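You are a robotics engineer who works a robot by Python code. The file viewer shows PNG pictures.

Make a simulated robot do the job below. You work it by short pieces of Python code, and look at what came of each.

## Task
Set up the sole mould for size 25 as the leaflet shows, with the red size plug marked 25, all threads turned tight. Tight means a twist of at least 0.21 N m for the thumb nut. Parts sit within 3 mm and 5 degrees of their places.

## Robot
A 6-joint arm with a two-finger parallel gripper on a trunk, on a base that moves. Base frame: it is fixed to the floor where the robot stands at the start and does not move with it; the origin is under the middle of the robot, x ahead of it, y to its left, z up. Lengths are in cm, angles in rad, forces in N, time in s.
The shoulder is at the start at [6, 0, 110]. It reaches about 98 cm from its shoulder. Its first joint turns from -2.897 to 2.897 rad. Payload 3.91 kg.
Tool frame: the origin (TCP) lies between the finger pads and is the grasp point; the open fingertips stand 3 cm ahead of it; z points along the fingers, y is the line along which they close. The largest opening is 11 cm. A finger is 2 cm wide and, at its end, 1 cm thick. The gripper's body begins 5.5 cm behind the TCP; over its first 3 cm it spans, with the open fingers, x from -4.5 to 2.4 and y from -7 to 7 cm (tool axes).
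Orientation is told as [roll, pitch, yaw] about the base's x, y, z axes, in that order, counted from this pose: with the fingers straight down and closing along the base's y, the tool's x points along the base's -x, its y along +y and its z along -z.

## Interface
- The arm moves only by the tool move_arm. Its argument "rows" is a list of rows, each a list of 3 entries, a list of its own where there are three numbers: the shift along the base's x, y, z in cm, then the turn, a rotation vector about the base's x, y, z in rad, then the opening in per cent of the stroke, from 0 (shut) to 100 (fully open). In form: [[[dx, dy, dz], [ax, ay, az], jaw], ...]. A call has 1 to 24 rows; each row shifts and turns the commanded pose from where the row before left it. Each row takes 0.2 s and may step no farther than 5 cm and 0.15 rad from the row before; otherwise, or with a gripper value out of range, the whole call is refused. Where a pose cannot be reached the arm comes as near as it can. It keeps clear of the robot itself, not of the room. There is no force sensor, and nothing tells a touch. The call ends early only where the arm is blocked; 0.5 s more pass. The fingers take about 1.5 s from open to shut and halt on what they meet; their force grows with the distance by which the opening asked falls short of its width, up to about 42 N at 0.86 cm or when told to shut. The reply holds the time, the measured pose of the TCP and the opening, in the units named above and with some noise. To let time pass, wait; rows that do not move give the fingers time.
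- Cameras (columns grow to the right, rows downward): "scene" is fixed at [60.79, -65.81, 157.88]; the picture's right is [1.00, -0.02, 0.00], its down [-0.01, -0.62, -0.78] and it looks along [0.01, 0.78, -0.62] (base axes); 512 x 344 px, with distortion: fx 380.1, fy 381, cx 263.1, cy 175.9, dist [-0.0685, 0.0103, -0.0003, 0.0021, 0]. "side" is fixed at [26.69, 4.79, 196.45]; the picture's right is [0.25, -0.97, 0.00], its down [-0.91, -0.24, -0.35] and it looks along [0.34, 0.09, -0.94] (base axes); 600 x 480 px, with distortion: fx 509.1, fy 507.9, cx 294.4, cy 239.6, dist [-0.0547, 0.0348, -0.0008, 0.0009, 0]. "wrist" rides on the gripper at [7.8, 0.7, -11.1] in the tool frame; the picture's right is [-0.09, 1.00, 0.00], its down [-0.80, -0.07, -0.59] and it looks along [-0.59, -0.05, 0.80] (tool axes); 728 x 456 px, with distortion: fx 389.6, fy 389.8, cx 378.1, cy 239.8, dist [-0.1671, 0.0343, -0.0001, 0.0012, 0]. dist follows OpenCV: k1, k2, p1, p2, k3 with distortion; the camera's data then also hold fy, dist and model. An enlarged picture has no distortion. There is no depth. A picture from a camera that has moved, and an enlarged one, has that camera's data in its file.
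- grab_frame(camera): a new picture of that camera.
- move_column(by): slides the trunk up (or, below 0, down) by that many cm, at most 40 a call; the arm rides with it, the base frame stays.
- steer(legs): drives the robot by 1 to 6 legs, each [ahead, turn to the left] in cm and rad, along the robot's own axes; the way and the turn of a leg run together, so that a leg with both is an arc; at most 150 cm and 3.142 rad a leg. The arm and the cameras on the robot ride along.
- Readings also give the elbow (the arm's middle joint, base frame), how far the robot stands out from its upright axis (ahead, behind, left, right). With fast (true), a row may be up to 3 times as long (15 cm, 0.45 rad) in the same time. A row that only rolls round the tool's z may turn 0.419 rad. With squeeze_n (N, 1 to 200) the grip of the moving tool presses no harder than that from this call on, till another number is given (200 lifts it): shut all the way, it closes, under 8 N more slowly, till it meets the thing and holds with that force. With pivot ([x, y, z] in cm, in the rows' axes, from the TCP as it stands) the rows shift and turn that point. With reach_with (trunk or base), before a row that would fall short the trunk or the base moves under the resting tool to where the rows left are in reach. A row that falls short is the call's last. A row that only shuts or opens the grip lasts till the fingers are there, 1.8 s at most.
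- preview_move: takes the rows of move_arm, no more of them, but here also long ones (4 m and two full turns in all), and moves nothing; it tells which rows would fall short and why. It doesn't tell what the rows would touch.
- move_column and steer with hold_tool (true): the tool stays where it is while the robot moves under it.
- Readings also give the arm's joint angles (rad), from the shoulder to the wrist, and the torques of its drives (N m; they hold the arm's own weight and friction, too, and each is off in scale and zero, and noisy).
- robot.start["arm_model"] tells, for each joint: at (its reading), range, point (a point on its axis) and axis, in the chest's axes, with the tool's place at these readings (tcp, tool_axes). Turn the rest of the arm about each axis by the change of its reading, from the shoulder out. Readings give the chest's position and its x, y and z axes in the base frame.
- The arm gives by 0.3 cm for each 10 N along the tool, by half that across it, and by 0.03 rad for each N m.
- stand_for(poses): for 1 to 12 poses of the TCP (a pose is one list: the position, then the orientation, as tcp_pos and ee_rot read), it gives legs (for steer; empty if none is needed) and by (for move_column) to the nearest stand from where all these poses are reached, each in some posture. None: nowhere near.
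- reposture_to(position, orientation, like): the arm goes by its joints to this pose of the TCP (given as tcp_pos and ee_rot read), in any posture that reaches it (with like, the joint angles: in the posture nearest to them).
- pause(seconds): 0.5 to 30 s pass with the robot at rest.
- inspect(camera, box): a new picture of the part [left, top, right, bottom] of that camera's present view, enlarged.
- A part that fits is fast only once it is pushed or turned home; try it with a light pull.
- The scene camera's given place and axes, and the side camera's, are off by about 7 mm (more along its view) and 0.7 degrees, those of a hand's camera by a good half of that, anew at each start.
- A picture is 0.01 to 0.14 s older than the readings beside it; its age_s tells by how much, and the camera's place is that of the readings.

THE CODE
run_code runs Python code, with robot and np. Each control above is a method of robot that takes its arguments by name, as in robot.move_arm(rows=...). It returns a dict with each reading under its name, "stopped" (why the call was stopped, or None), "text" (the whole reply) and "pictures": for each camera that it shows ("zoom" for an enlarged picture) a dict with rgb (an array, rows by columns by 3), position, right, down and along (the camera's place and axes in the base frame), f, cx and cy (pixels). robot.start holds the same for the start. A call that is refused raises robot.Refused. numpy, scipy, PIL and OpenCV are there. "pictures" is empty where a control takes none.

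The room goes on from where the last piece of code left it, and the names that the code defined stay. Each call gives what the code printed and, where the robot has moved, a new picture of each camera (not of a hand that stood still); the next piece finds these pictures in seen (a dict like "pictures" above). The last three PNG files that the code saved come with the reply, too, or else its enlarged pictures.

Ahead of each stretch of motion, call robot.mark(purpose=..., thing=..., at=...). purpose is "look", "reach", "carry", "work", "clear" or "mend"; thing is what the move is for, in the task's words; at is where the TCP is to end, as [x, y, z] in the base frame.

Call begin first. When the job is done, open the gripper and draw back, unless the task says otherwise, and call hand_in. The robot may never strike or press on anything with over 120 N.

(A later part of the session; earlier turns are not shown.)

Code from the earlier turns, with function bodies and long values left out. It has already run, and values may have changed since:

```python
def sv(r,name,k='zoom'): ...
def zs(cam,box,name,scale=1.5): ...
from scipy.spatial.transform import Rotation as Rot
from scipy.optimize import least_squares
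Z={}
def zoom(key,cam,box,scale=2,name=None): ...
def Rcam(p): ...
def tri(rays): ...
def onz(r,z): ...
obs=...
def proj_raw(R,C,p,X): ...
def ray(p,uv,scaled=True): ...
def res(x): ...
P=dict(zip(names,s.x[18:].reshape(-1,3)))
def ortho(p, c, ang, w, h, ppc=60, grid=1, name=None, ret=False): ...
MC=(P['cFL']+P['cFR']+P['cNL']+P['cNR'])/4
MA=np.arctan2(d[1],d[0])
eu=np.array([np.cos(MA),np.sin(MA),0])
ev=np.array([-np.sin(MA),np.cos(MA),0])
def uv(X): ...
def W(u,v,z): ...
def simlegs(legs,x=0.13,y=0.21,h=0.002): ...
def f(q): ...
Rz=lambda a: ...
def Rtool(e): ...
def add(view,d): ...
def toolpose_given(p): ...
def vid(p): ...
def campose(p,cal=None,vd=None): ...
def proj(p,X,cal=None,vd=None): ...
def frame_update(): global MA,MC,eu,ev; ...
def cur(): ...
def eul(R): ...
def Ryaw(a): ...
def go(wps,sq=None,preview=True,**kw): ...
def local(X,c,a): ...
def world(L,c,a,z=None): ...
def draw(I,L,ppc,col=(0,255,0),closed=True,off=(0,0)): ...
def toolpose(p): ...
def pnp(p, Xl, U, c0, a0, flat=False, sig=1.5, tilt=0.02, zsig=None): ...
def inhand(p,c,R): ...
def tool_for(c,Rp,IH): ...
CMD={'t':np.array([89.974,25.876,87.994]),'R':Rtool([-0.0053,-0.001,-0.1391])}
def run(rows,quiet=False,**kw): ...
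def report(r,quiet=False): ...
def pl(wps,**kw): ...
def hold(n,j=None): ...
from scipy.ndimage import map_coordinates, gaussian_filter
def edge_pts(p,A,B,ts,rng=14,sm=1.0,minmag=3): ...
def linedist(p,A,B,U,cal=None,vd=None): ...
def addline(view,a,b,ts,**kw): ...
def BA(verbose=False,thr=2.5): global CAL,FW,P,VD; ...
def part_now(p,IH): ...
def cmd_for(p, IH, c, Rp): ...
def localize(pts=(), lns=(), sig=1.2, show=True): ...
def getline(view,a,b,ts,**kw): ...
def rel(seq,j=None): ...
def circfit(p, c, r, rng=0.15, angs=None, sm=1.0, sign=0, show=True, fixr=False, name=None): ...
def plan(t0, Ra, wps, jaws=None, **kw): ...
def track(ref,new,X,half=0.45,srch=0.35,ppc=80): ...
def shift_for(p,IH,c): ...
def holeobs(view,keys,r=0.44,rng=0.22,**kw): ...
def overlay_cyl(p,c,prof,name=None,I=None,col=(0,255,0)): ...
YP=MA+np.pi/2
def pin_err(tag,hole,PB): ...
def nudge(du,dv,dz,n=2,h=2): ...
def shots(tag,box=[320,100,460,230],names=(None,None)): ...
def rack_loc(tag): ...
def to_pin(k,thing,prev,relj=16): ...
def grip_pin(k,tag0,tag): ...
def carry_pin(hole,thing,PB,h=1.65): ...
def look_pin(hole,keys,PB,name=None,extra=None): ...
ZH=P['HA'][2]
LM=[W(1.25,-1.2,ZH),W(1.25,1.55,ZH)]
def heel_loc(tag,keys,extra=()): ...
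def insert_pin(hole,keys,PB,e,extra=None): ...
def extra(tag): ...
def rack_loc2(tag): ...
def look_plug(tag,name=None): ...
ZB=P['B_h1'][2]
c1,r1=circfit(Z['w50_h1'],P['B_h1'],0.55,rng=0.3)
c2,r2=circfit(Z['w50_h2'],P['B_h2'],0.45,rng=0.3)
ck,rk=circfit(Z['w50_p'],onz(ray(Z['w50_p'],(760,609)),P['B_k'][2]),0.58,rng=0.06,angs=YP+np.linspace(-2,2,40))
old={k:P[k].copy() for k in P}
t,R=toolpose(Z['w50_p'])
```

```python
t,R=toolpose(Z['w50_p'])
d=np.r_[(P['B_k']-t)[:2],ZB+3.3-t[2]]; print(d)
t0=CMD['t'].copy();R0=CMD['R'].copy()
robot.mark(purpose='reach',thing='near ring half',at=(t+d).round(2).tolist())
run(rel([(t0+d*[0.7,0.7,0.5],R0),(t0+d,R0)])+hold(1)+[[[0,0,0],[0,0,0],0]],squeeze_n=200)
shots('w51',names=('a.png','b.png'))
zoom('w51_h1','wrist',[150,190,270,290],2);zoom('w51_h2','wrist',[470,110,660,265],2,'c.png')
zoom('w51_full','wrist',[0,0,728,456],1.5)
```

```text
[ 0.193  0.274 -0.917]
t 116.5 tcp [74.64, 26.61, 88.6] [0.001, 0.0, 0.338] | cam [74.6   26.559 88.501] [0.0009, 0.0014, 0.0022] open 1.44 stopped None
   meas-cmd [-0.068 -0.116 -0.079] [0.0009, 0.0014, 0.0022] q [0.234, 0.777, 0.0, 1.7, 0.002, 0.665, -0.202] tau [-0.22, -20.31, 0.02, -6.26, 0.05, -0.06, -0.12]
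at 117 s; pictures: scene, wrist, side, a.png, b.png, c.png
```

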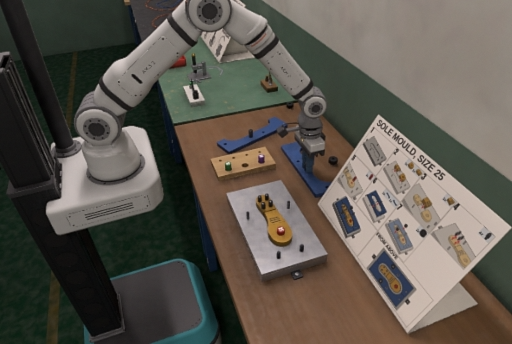

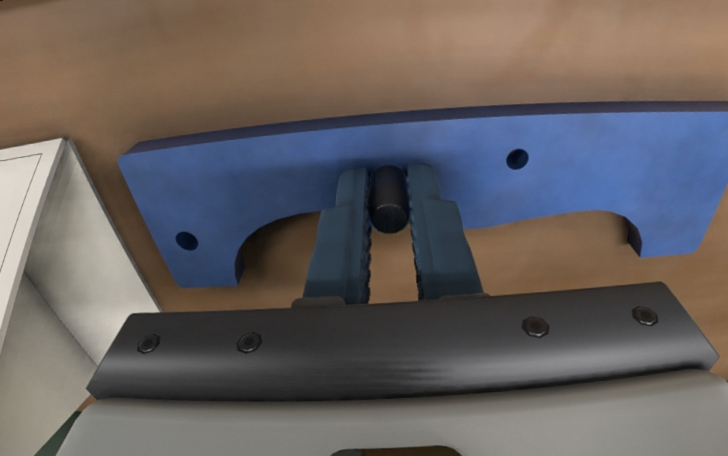

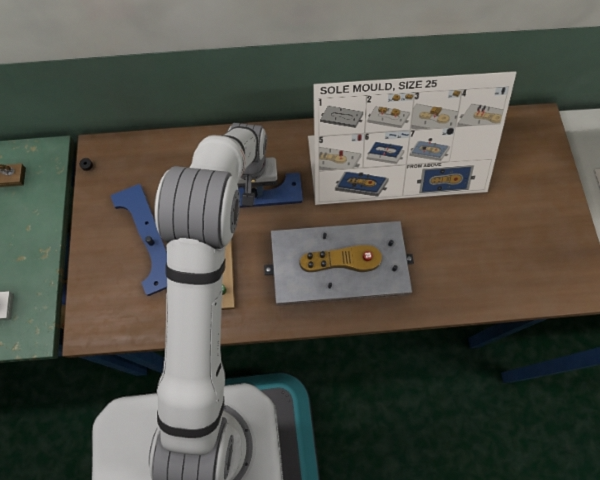

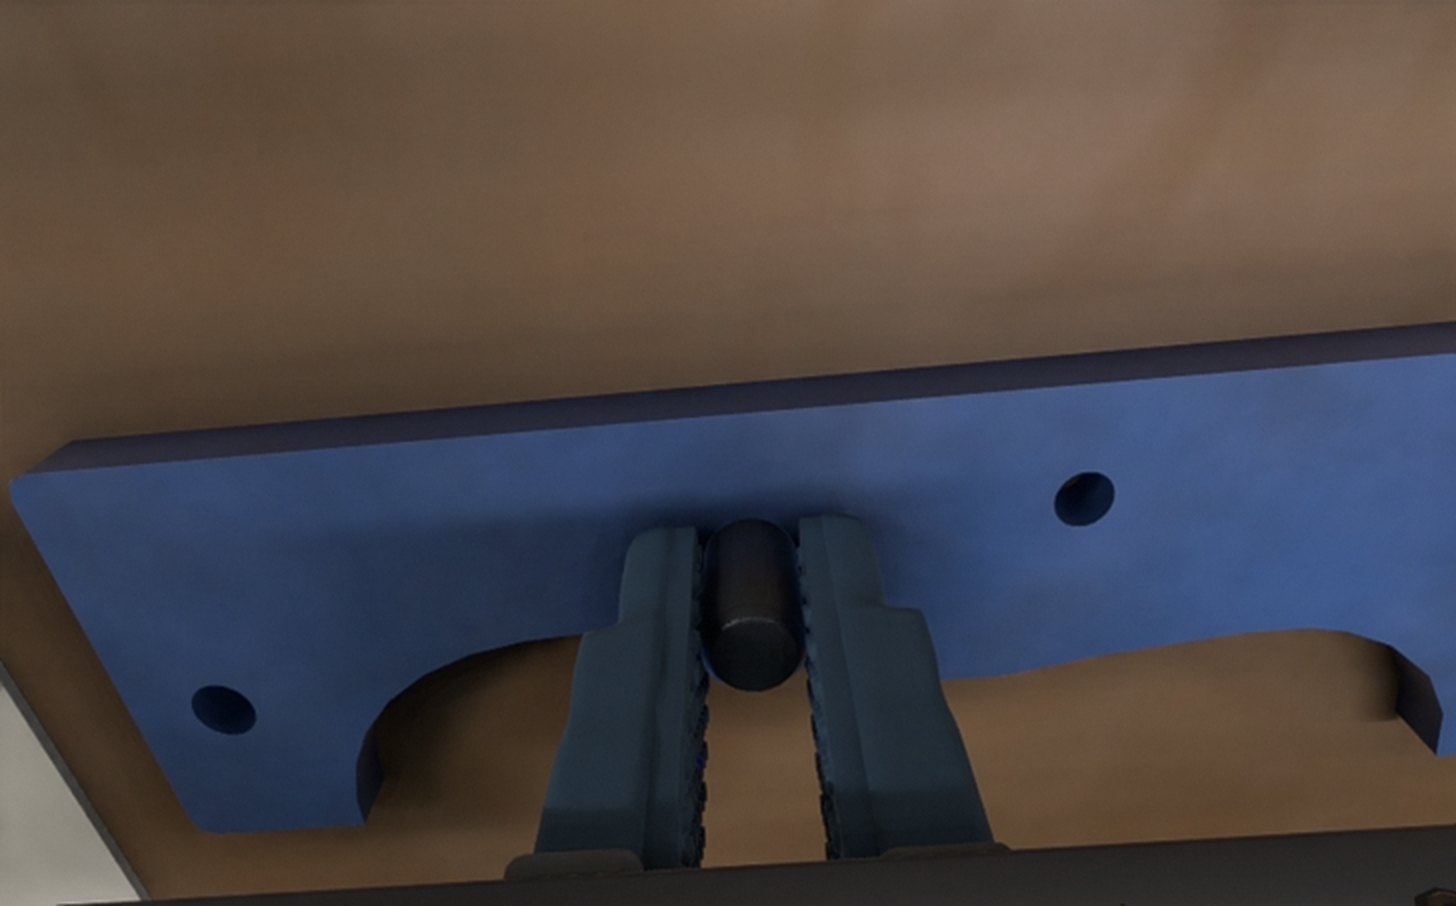

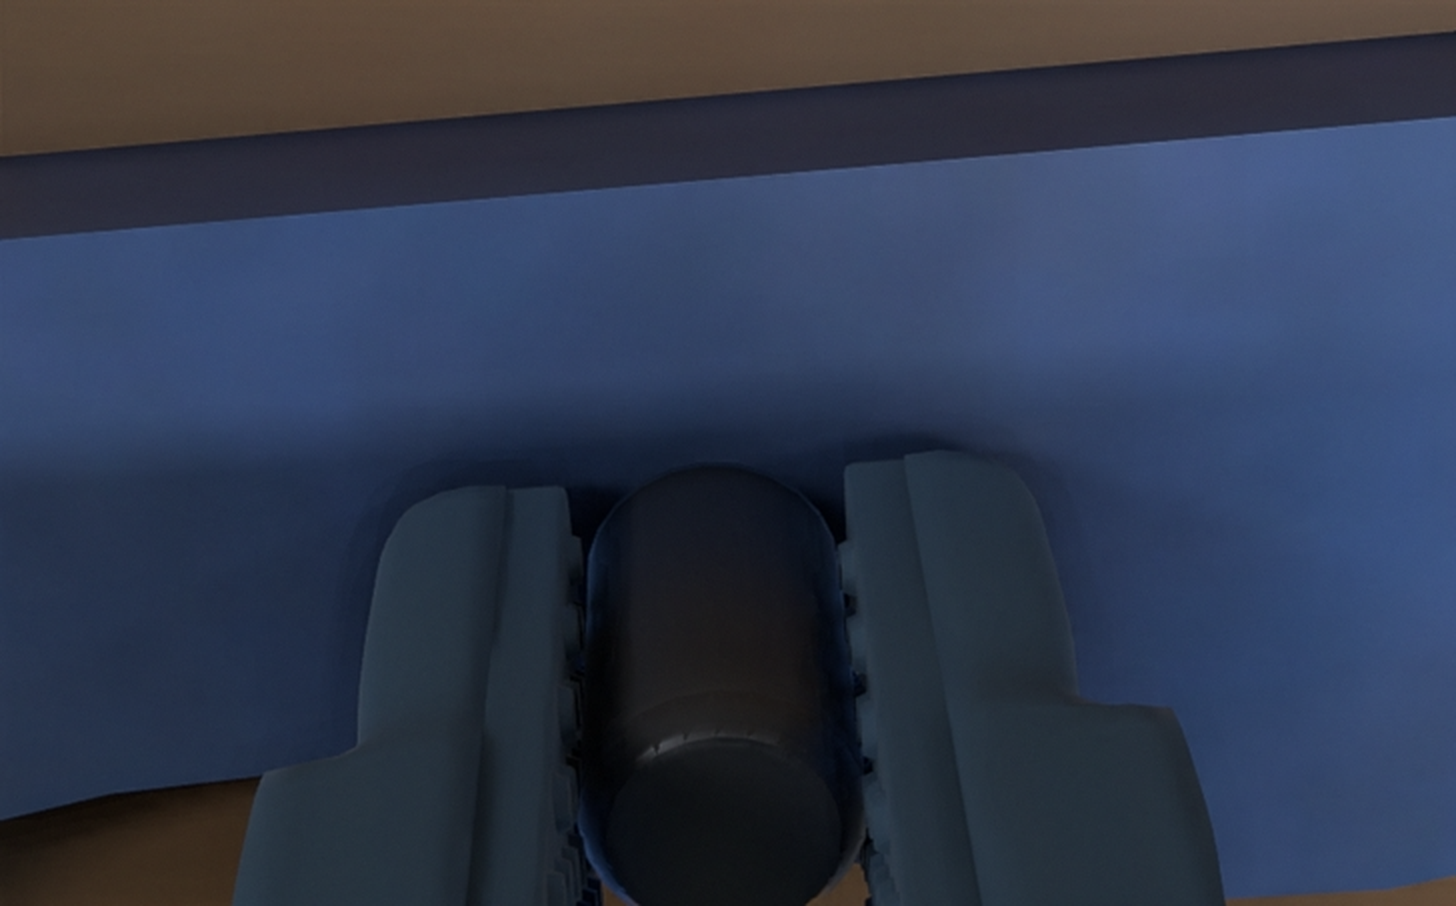

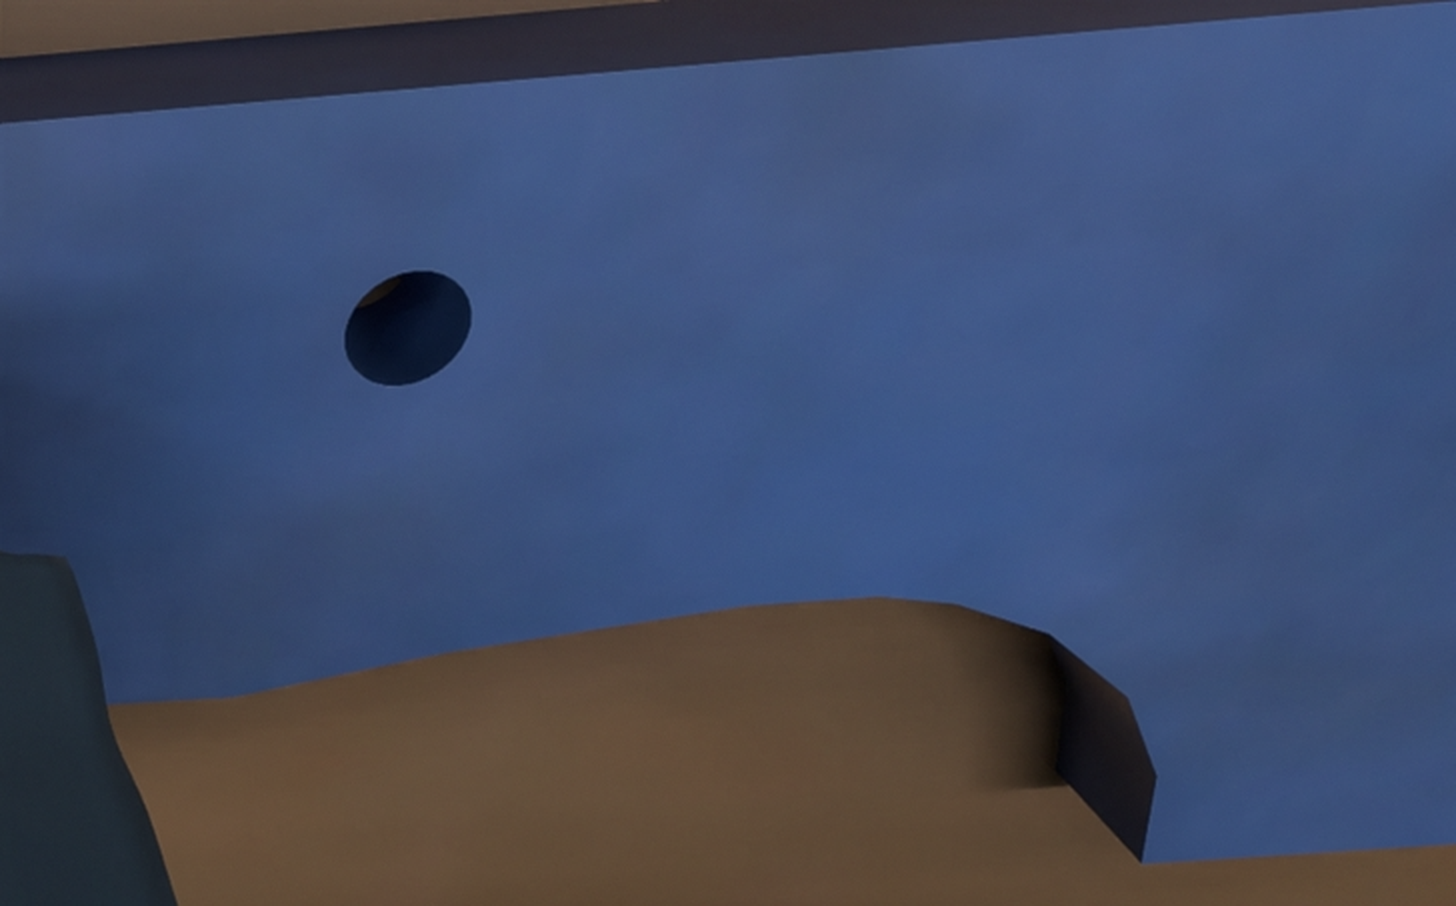

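```python
c1,r1=circfit(Z['w51_h1'],P['B_h1'],0.555,rng=0.25)
c2,r2=circfit(Z['w51_h2'],P['B_h2'],0.454,rng=0.25)
print(np.linalg.norm(c1-c2))
ck,rk=circfit(Z['w51_all'],P['B_k'],0.6,rng=0.15)
t,R=toolpose(Z['w51_all']); print(t,eul(R))
I=ortho(Z['w51_full'],np.r_[P['B_k'][:2],ZB]+1.5*ev-2*eu,MA,31,12,45,name='a.png')
zoom('w51_L','wrist',[100,130,300,300],2,'b.png');zoom('w51_R','wrist',[500,90,728,270],2,'c.png')
```

```text
circle [79.594 18.282 85.294] uv [-8.89  20.669] r 0.548 inl 72 / 72
circle [72.139 31.127 85.296] uv [-23.472  17.853] r 0.449 inl 72 / 72
14.851832479835423
circle [74.456 26.495 87.957] uv [-18.336  18.518] r 0.593 inl 36 / 72
[74.6   26.559 88.501] [0.001 0.001 0.002]
at 117 s; pictures: a.png, b.png, c.png
```

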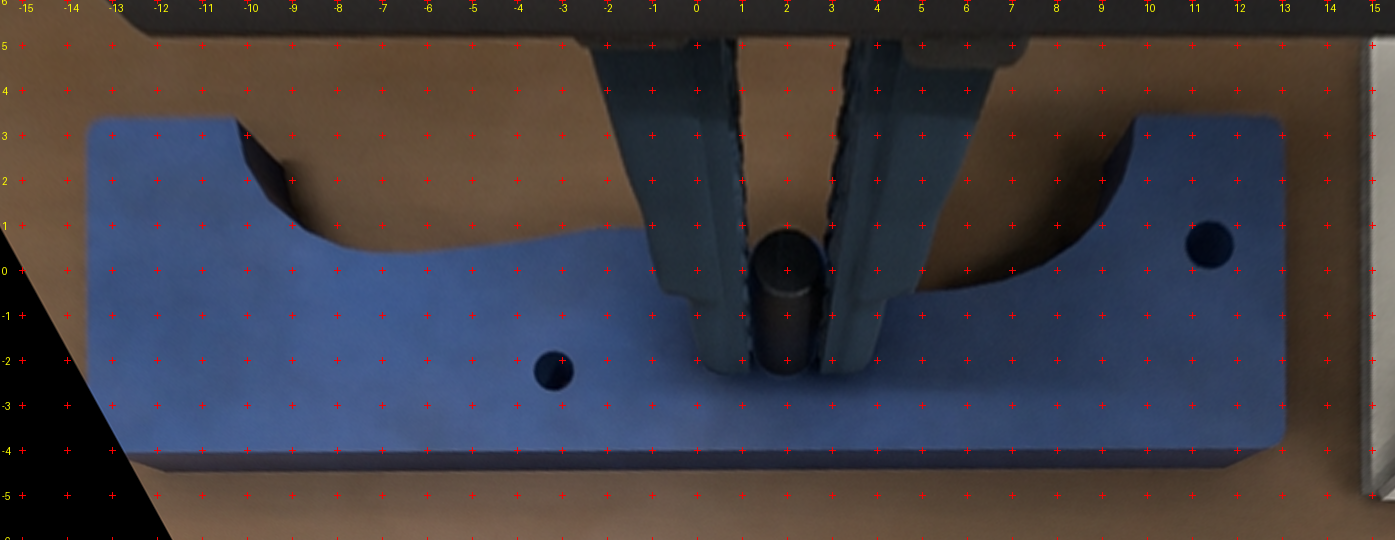

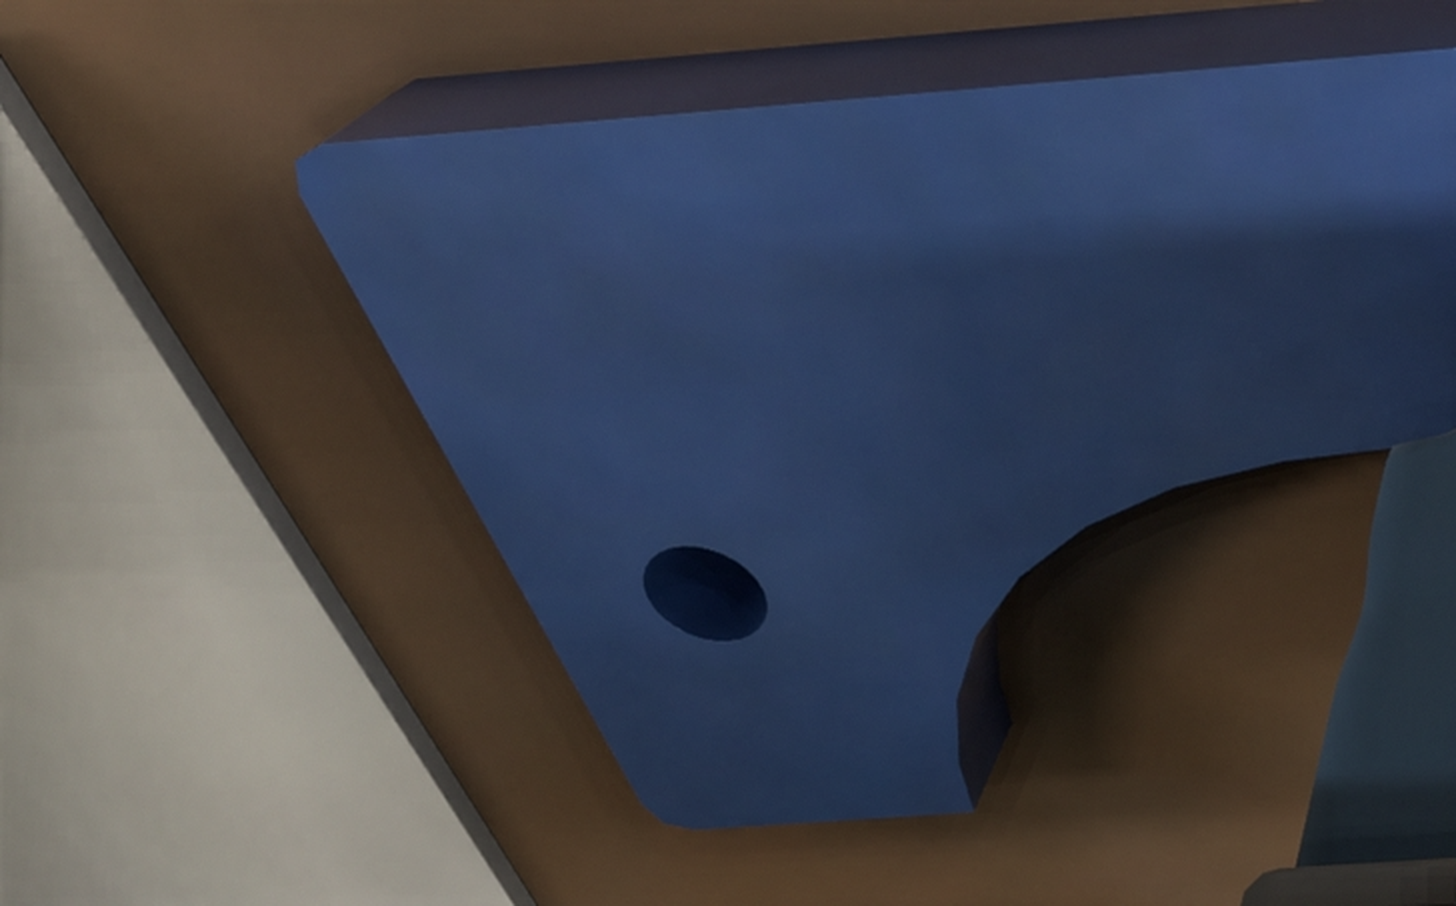

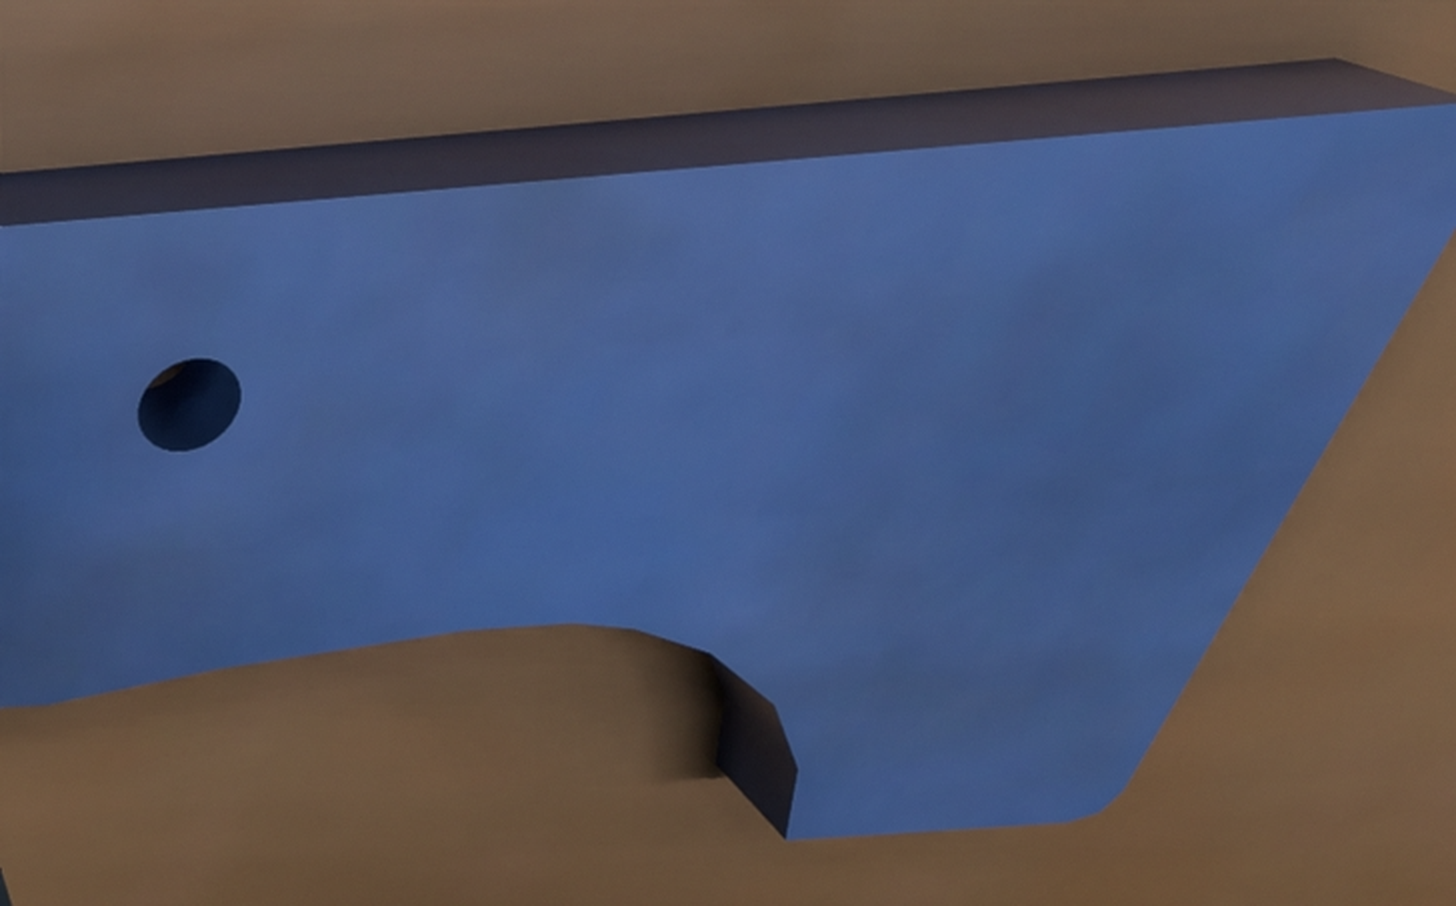

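```python
def find_edges(p,X,T,rng=8,sm=1.0,minmag=2.0):
    # X world pts, T world tangents -> measured px (scale 1), normals, ok
    img=gaussian_filter(p['rgb'].astype(float),(sm,sm,0)); q=dict(p); q['scale']=1
    u=proj(q,X); d=proj(q,X+0.01*T)-u; d/=np.linalg.norm(d,axis=1)[:,None]; n=np.stack([-d[:,1],d[:,0]],1)
    k=np.arange(-rng,rng+.01,0.25); al=np.arange(-1,2); U=u.copy(); ok=np.zeros(len(X),bool)
    for i in range(len(X)):
        pts=u[i]+k[:,None,None]*n[i]+al[None,:,None]*d[i]
        if pts[...,0].min()<1 or pts[...,1].min()<1 or pts[...,0].max()>img.shape[1]-2 or pts[...,1].max()>img.shape[0]-2: continue
        pr=np.stack([map_coordinates(img[...,c],[pts[...,1],pts[...,0]],order=1).mean(1) for c in range(3)],1)
        gm=np.linalg.norm(np.gradient(pr,axis=0),axis=1)*4; j=gm.argmax()
        if gm[j]<minmag or j<3 or j>len(k)-4: continue
        w=np.clip(gm[j-3:j+4]-gm[j]*0.6,0,None); U[i]=u[i]+(w*k[j-3:j+4]).sum()/w.sum()*n[i]; ok[i]=True
    return U,n,ok
def ring_model(dm,sg):
    # sg=-1 near half, +1 far half; local = mould uv, z=0 at the ring's top
    ul,ur,vo,vs,r1,r2=dm; X=[];T=[];G=[]
    def seg(a,b,n,g):
        for s in np.linspace(0,1,n): X.append(np.array(a)+(np.array(b)-a)*s); T.append((np.array(b)-a)/np.linalg.norm(np.array(b)-a)); G.append(g)
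    seg([-12.3,sg*vo,0],[12.3,sg*vo,0],30,'o'); seg([ul,sg*6.6,0],[ul,sg*0.9,0],12,'l'); seg([ur,sg*6.6,0],[ur,sg*0.9,0],12,'r')
    seg([-12.7,sg*vs,0],[-10.6,sg*vs,0],8,'sl'); seg([10.6,sg*vs,0],[12.7,sg*vs,0],8,'sr')
    for c,r,g in (((11.78,sg*2.98),r1,'h1'),((-3.015,sg*5.79),r2,'h2')):
        for a in np.linspace(0,2*np.pi,20,endpoint=False):
            X.append([c[0]+r*np.cos(a),c[1]+r*np.sin(a),0]);T.append([-np.sin(a),np.cos(a),0]);G.append(g)
    return np.array(X,float),np.array(T,float),np.array(G)
def ringfit(views,c,R,dm,sg,free=False,rngs=(14,6,3),skip=(),show=True):
    dm=np.array(dm,float); c=np.array(c,float)
    for rng in rngs:
        X,T,G=ring_model(dm,sg); ob=[]
        for v in views:
            U,n,ok=find_edges(Z[v],c+X@R.T,T@R.T,rng=rng); ok&=~np.isin(G,skip); q=dict(Z[v]);q['scale']=1; ob.append((q,U,n,ok))
        def f(x):
            Xm=ring_model(dm+x[6:],sg)[0] if free else X
            Xw=c+x[:3]+Xm@(Rot.from_rotvec(x[3:6]).as_matrix()@R).T
            return np.concatenate([((proj(q,Xw[ok])-U[ok])*n[ok]).sum(1) for q,U,n,ok in ob if ok.any()])
        s=least_squares(f,np.zeros(12 if free else 6),loss='soft_l1' if rng>6 else 'cauchy',f_scale=0.5,x_scale=[1,1,1,.05,.05,.05]+([1]*6 if free else []))
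        c=c+s.x[:3]; R=Rot.from_rotvec(s.x[3:6]).as_matrix()@R
        if free: dm=dm+s.x[6:]
    if show:
        Gs=np.concatenate([G[ok] for q,U,n,ok in ob]); 
        print('ring c',uv(c).round(3),'rot(uv axes)',Rot.from_matrix(Rz(MA).T@R).as_rotvec().round(4).tolist(),'dm',dm.round(3))
        print('  res',{g:(int((Gs==g).sum()),round(float(np.median(np.abs(s.fun[Gs==g]))),2)) for g in np.unique(Gs)})
    return c,R,dm
R0r=Rz(MA); c0=c2-R0r@np.array([-3.015,-5.79,0]); c0=c0-0.1*eu
vw=['w51_L','w51_R','w51_all']
cB,RB,dmB=ringfit(vw,c0+[0,0,0.0],R0r,[-13.3,13.3,7.5,0.05,0.55,0.45],-1,free=True,rngs=(20,14,6,3))
print(Rz(MA)@[1,0,0],eu)
```

```text
ring c [-20.541  23.735  85.11 ] rot(uv axes) [-0.0003, 0.0013, 0.0039] dm [-13.519  13.483   7.586   0.046   0.552   0.452]
  res {np.str_('h1'): (40, 0.07), np.str_('h2'): (40, 0.22), np.str_('l'): (11, 0.11), np.str_('o'): (48, 0.22), np.str_('r'): (24, 0.02), np.str_('sl'): (8, 0.18), np.str_('sr'): (16, 0.17)}
[ 0.329 -0.944  0.   ] [ 0.329 -0.944  0.   ]
at 117 s; pictures: none, as the robot has not moved
```

```python
IHB=inhand(Z['w51_all'],cB,RB); print(IHB[0],Rot.from_matrix(IHB[1]).as_rotvec())
ZR=MC[2]+1.3
cT=np.r_[MC[:2],ZR]
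tT,RT=tool_for(cT,Rz(MA),IHB); print(tT,uv(tT),eul(RT))
yawT=eul(RT)[2]; print('yaw now',eul(CMD['R']))
RTf=Rz(yawT-eul(CMD['R'])[2])@CMD['R']
off=np.array([-0.08,-0.05,0.1])
hov=tT+[0,0,3.6]-off
u0,v0,_=uv(CMD['t'])
wps=[(W(u0,v0,96.6),CMD['R']),(W(-14,7.5,97.0),RTf),(np.r_[hov[:2],96.9],RTf),(hov,RTf)]
rows=pl(wps,v=4.0,blend=3.0,ramp=2.5)
tt=CMD['t'].copy()
for r_ in rows: tt=tt+r_[0]; print(uv(tt).round(2))
print(len(rows))
```

```text
[-5.069  2.176  3.388] [-2.219  2.223 -0.001]
[58.922 -0.624 91.539] [ 2.167 -5.07  91.539] [-0.     0.001 -0.002]
yaw now [ 0. -0.  0.]
[-18.44  18.78  89.35]
[-18.44  18.78  91.65]
[-18.29  18.4   95.41]
[-17.05  15.24  96.73]
[-15.64  11.68  96.85]
[-14.02   8.22  96.96]
[-11.38   5.47  96.98]
[-8.34  3.13 96.96]
[-5.31  0.79 96.95]
[-2.28 -1.56 96.93]
[ 0.75 -3.9  96.86]
[ 2.15 -4.98 95.81]
[ 2.15 -4.98 95.04]
13
at 117 s; pictures: none, as the robot has not moved
```

```python
rows=pl(wps,v=3.4,blend=3.0,ramp=3.0)
robot.mark(purpose='carry',thing='near ring half',at=tT.round(2).tolist())
run(rows+hold(1))
def ringshots(tag,names=(None,None,None)):
    zoom(tag+'_full','wrist',[0,0,728,456],2,names[0]);zoom(tag+'_all','wrist',[130,0,630,310],2)
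    zoom(tag+'_L','wrist',[100,130,300,300],2,names[1]);zoom(tag+'_R','wrist',[500,90,728,270],2,names[2])
ringshots('w52',('a.png',None,None))
zoom('sc52','scene',[225,170,335,280],2,'b.png')
zoom('sd52','side',[260,210,430,320],2,'c.png')
c,R=part_now(Z['w52_all'],IHB); print(uv(c))
c,R,_=ringfit(['w52_L','w52_R','w52_all'],c,R,dmB,-1,rngs=(20,12,6,3))
```

```text
t 119.9 tcp [58.91, -0.62, 94.94] [-0.002, 0.0, 0.338] | cam [58.976 -0.545 94.906] [-0.0052, 0.0005, 0.0041] open 1.44 stopped None
   meas-cmd [-0.026  0.03  -0.133] [-0.0052, 0.0006, 0.0057] q [0.819, 0.459, 0.0, 2.094, -0.003, 0.585, -0.784] tau [-0.44, -17.23, 0.03, -6.76, 0.03, -0.02, -0.1]
[-0.071  0.06  91.496]
ring c [-0.072  0.063 91.492] rot(uv axes) [-0.0019, -0.0048, 0.0058] dm [-13.519  13.483   7.586   0.046   0.552   0.452]
  res {np.str_('h1'): (40, 0.2), np.str_('h2'): (37, 0.22), np.str_('l'): (11, 0.04), np.str_('o'): (48, 0.26), np.str_('r'): (24, 0.07), np.str_('sl'): (8, 0.16), np.str_('sr'): (16, 0.25)}
at 120 s; pictures: scene, wrist, side, a.png, b.png, c.png
```

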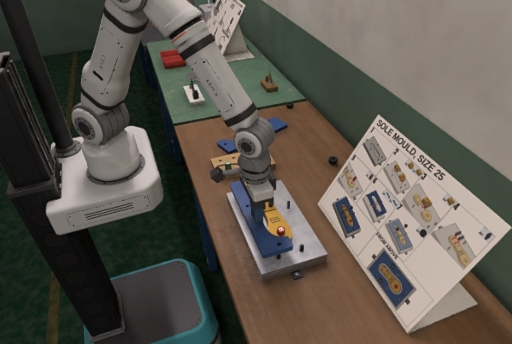

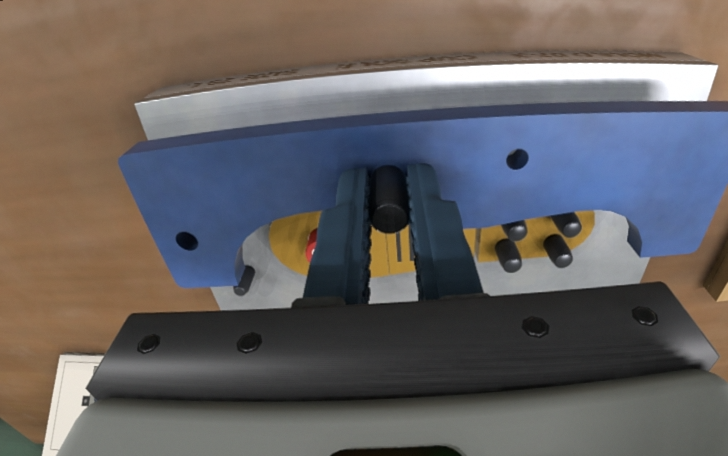

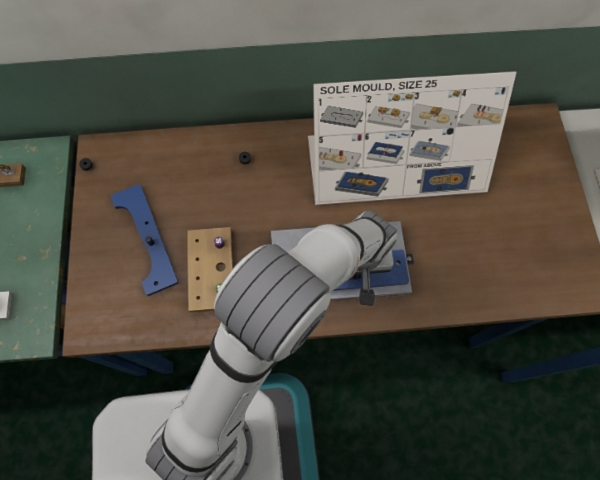

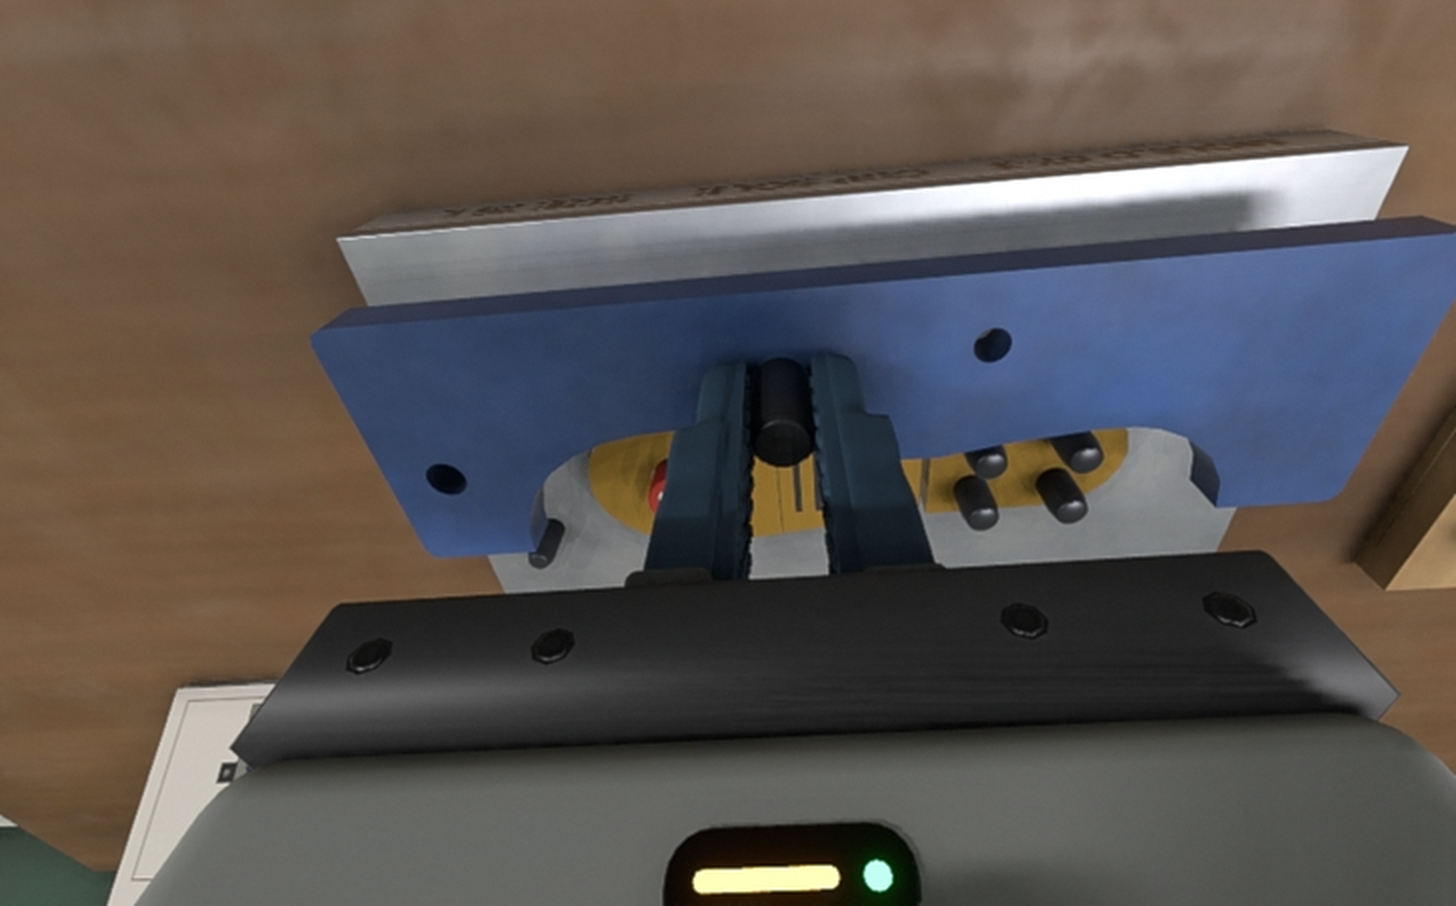

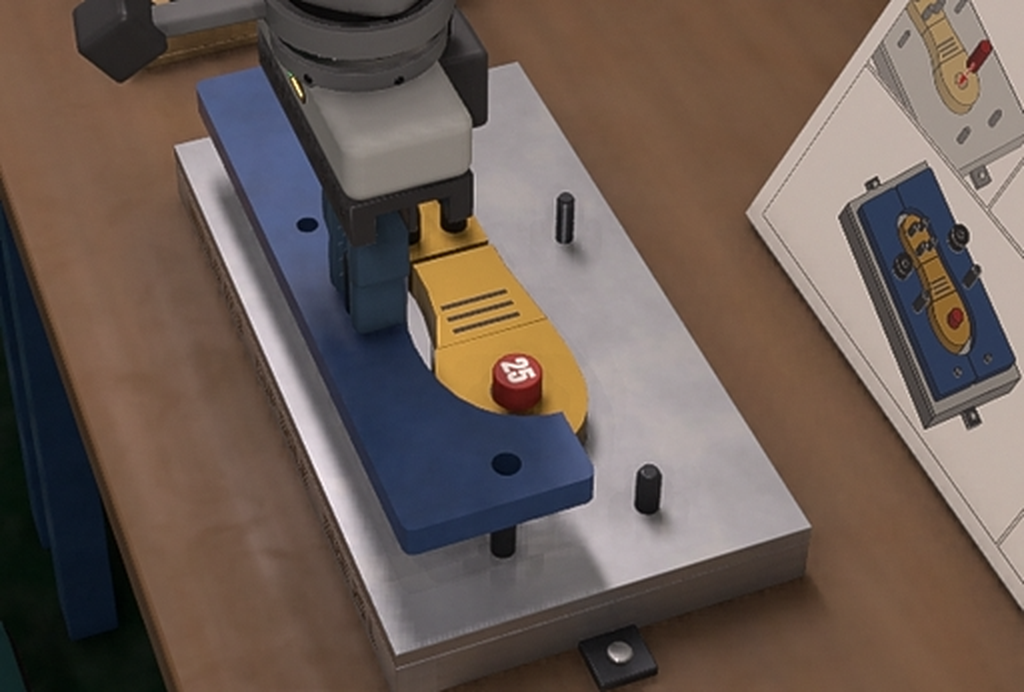

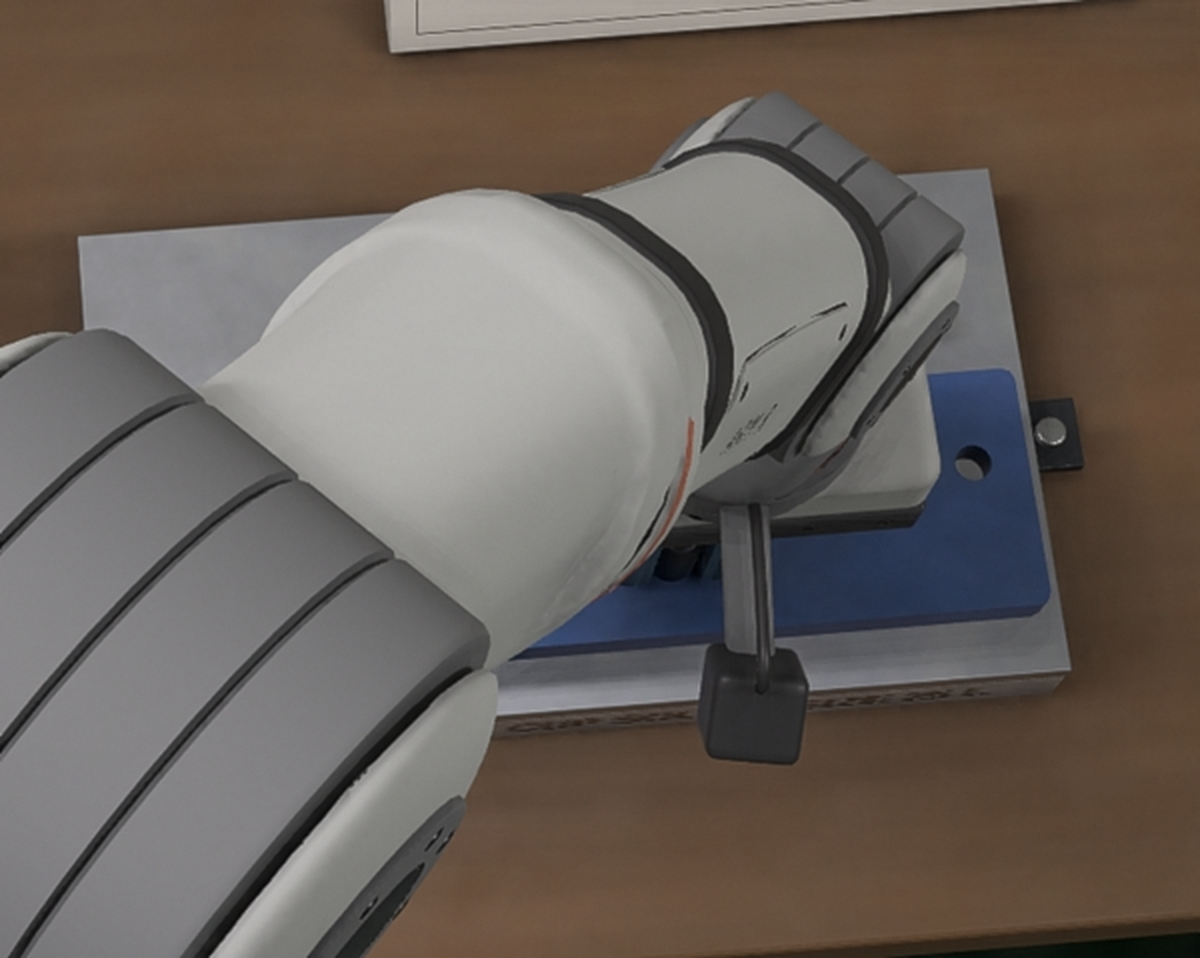

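```python
print(LM if not isinstance(LM,list) else [uv(x).round(2) for x in LM])
for k in ['cFL','cFR','cNL','cNR']: print(k,uv(P[k]))
zoom('w52_pl','wrist',[110,80,260,320],2,'a.png'); zoom('w52_pr','wrist',[560,40,728,300],2,'b.png'); zoom('w52_m','wrist',[330,200,600,310],2,'c.png')
L=[]
L+=getline('w52_all','cNL','cNR',np.linspace(0.12,0.9,15),rng=10)
L+=getline('w52_pl','cNL','cNR',np.linspace(0.85,0.98,8),rng=10)
L+=getline('w52_pr','cNL','cNR',np.linspace(0.02,0.15,8),rng=10)
L+=getline('w52_pl','cNR','cFR',np.linspace(0.02,0.12,6),rng=10)
L+=getline('w52_pl','cNR','cFR',np.linspace(0.72,0.8,6),rng=10)
L+=getline('w52_pr','cNL','cFL',np.linspace(0.02,0.12,6),rng=10)
L+=getline('w52_pr','cNL','cFL',np.linspace(0.72,0.8,6),rng=10)
for k in ['cNL','cNR']: print(proj(Z['w52_pl'],P[k]),proj(Z['w52_pr'],P[k]))
```

```text
[array([ 1.24, -1.21, 88.46]), array([ 1.24,  1.54, 88.46])]
cFL [-14.988   8.463  86.849]
cFR [14.973  8.451 86.848]
cNL [-14.964  -8.463  86.847]
cNR [14.979 -8.451 86.841]
w52_all cNL cNR 14 / 14 [-1.5 -2.  -1.6 -1.7]
w52_pl cNL cNR 8 / 8 [-3.3 -3.2 -3.6 -3.6]
w52_pr cNL cNR 8 / 8 [-1.5 -1.3 -1.6 -2. ]
w52_pl cNR cFR 6 / 6 [-5.5 -5.5 -5.4 -5.4]
w52_pl cNR cFR 4 / 4 [-3.  -4.4 -4.4 -4.5]
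w52_pr cNL cFL 5 / 6 [0.5 0.5 0.5 0.5]
w52_pr cNL cFL 5 / 5 [-0.9  0.1 -0.   0.1]
[[2808.628  -95.311]] [[1233.988   95.979]]
[[526.934  99.264]] [[-733.217  263.735]]
at 120 s; pictures: a.png, b.png, c.png
```

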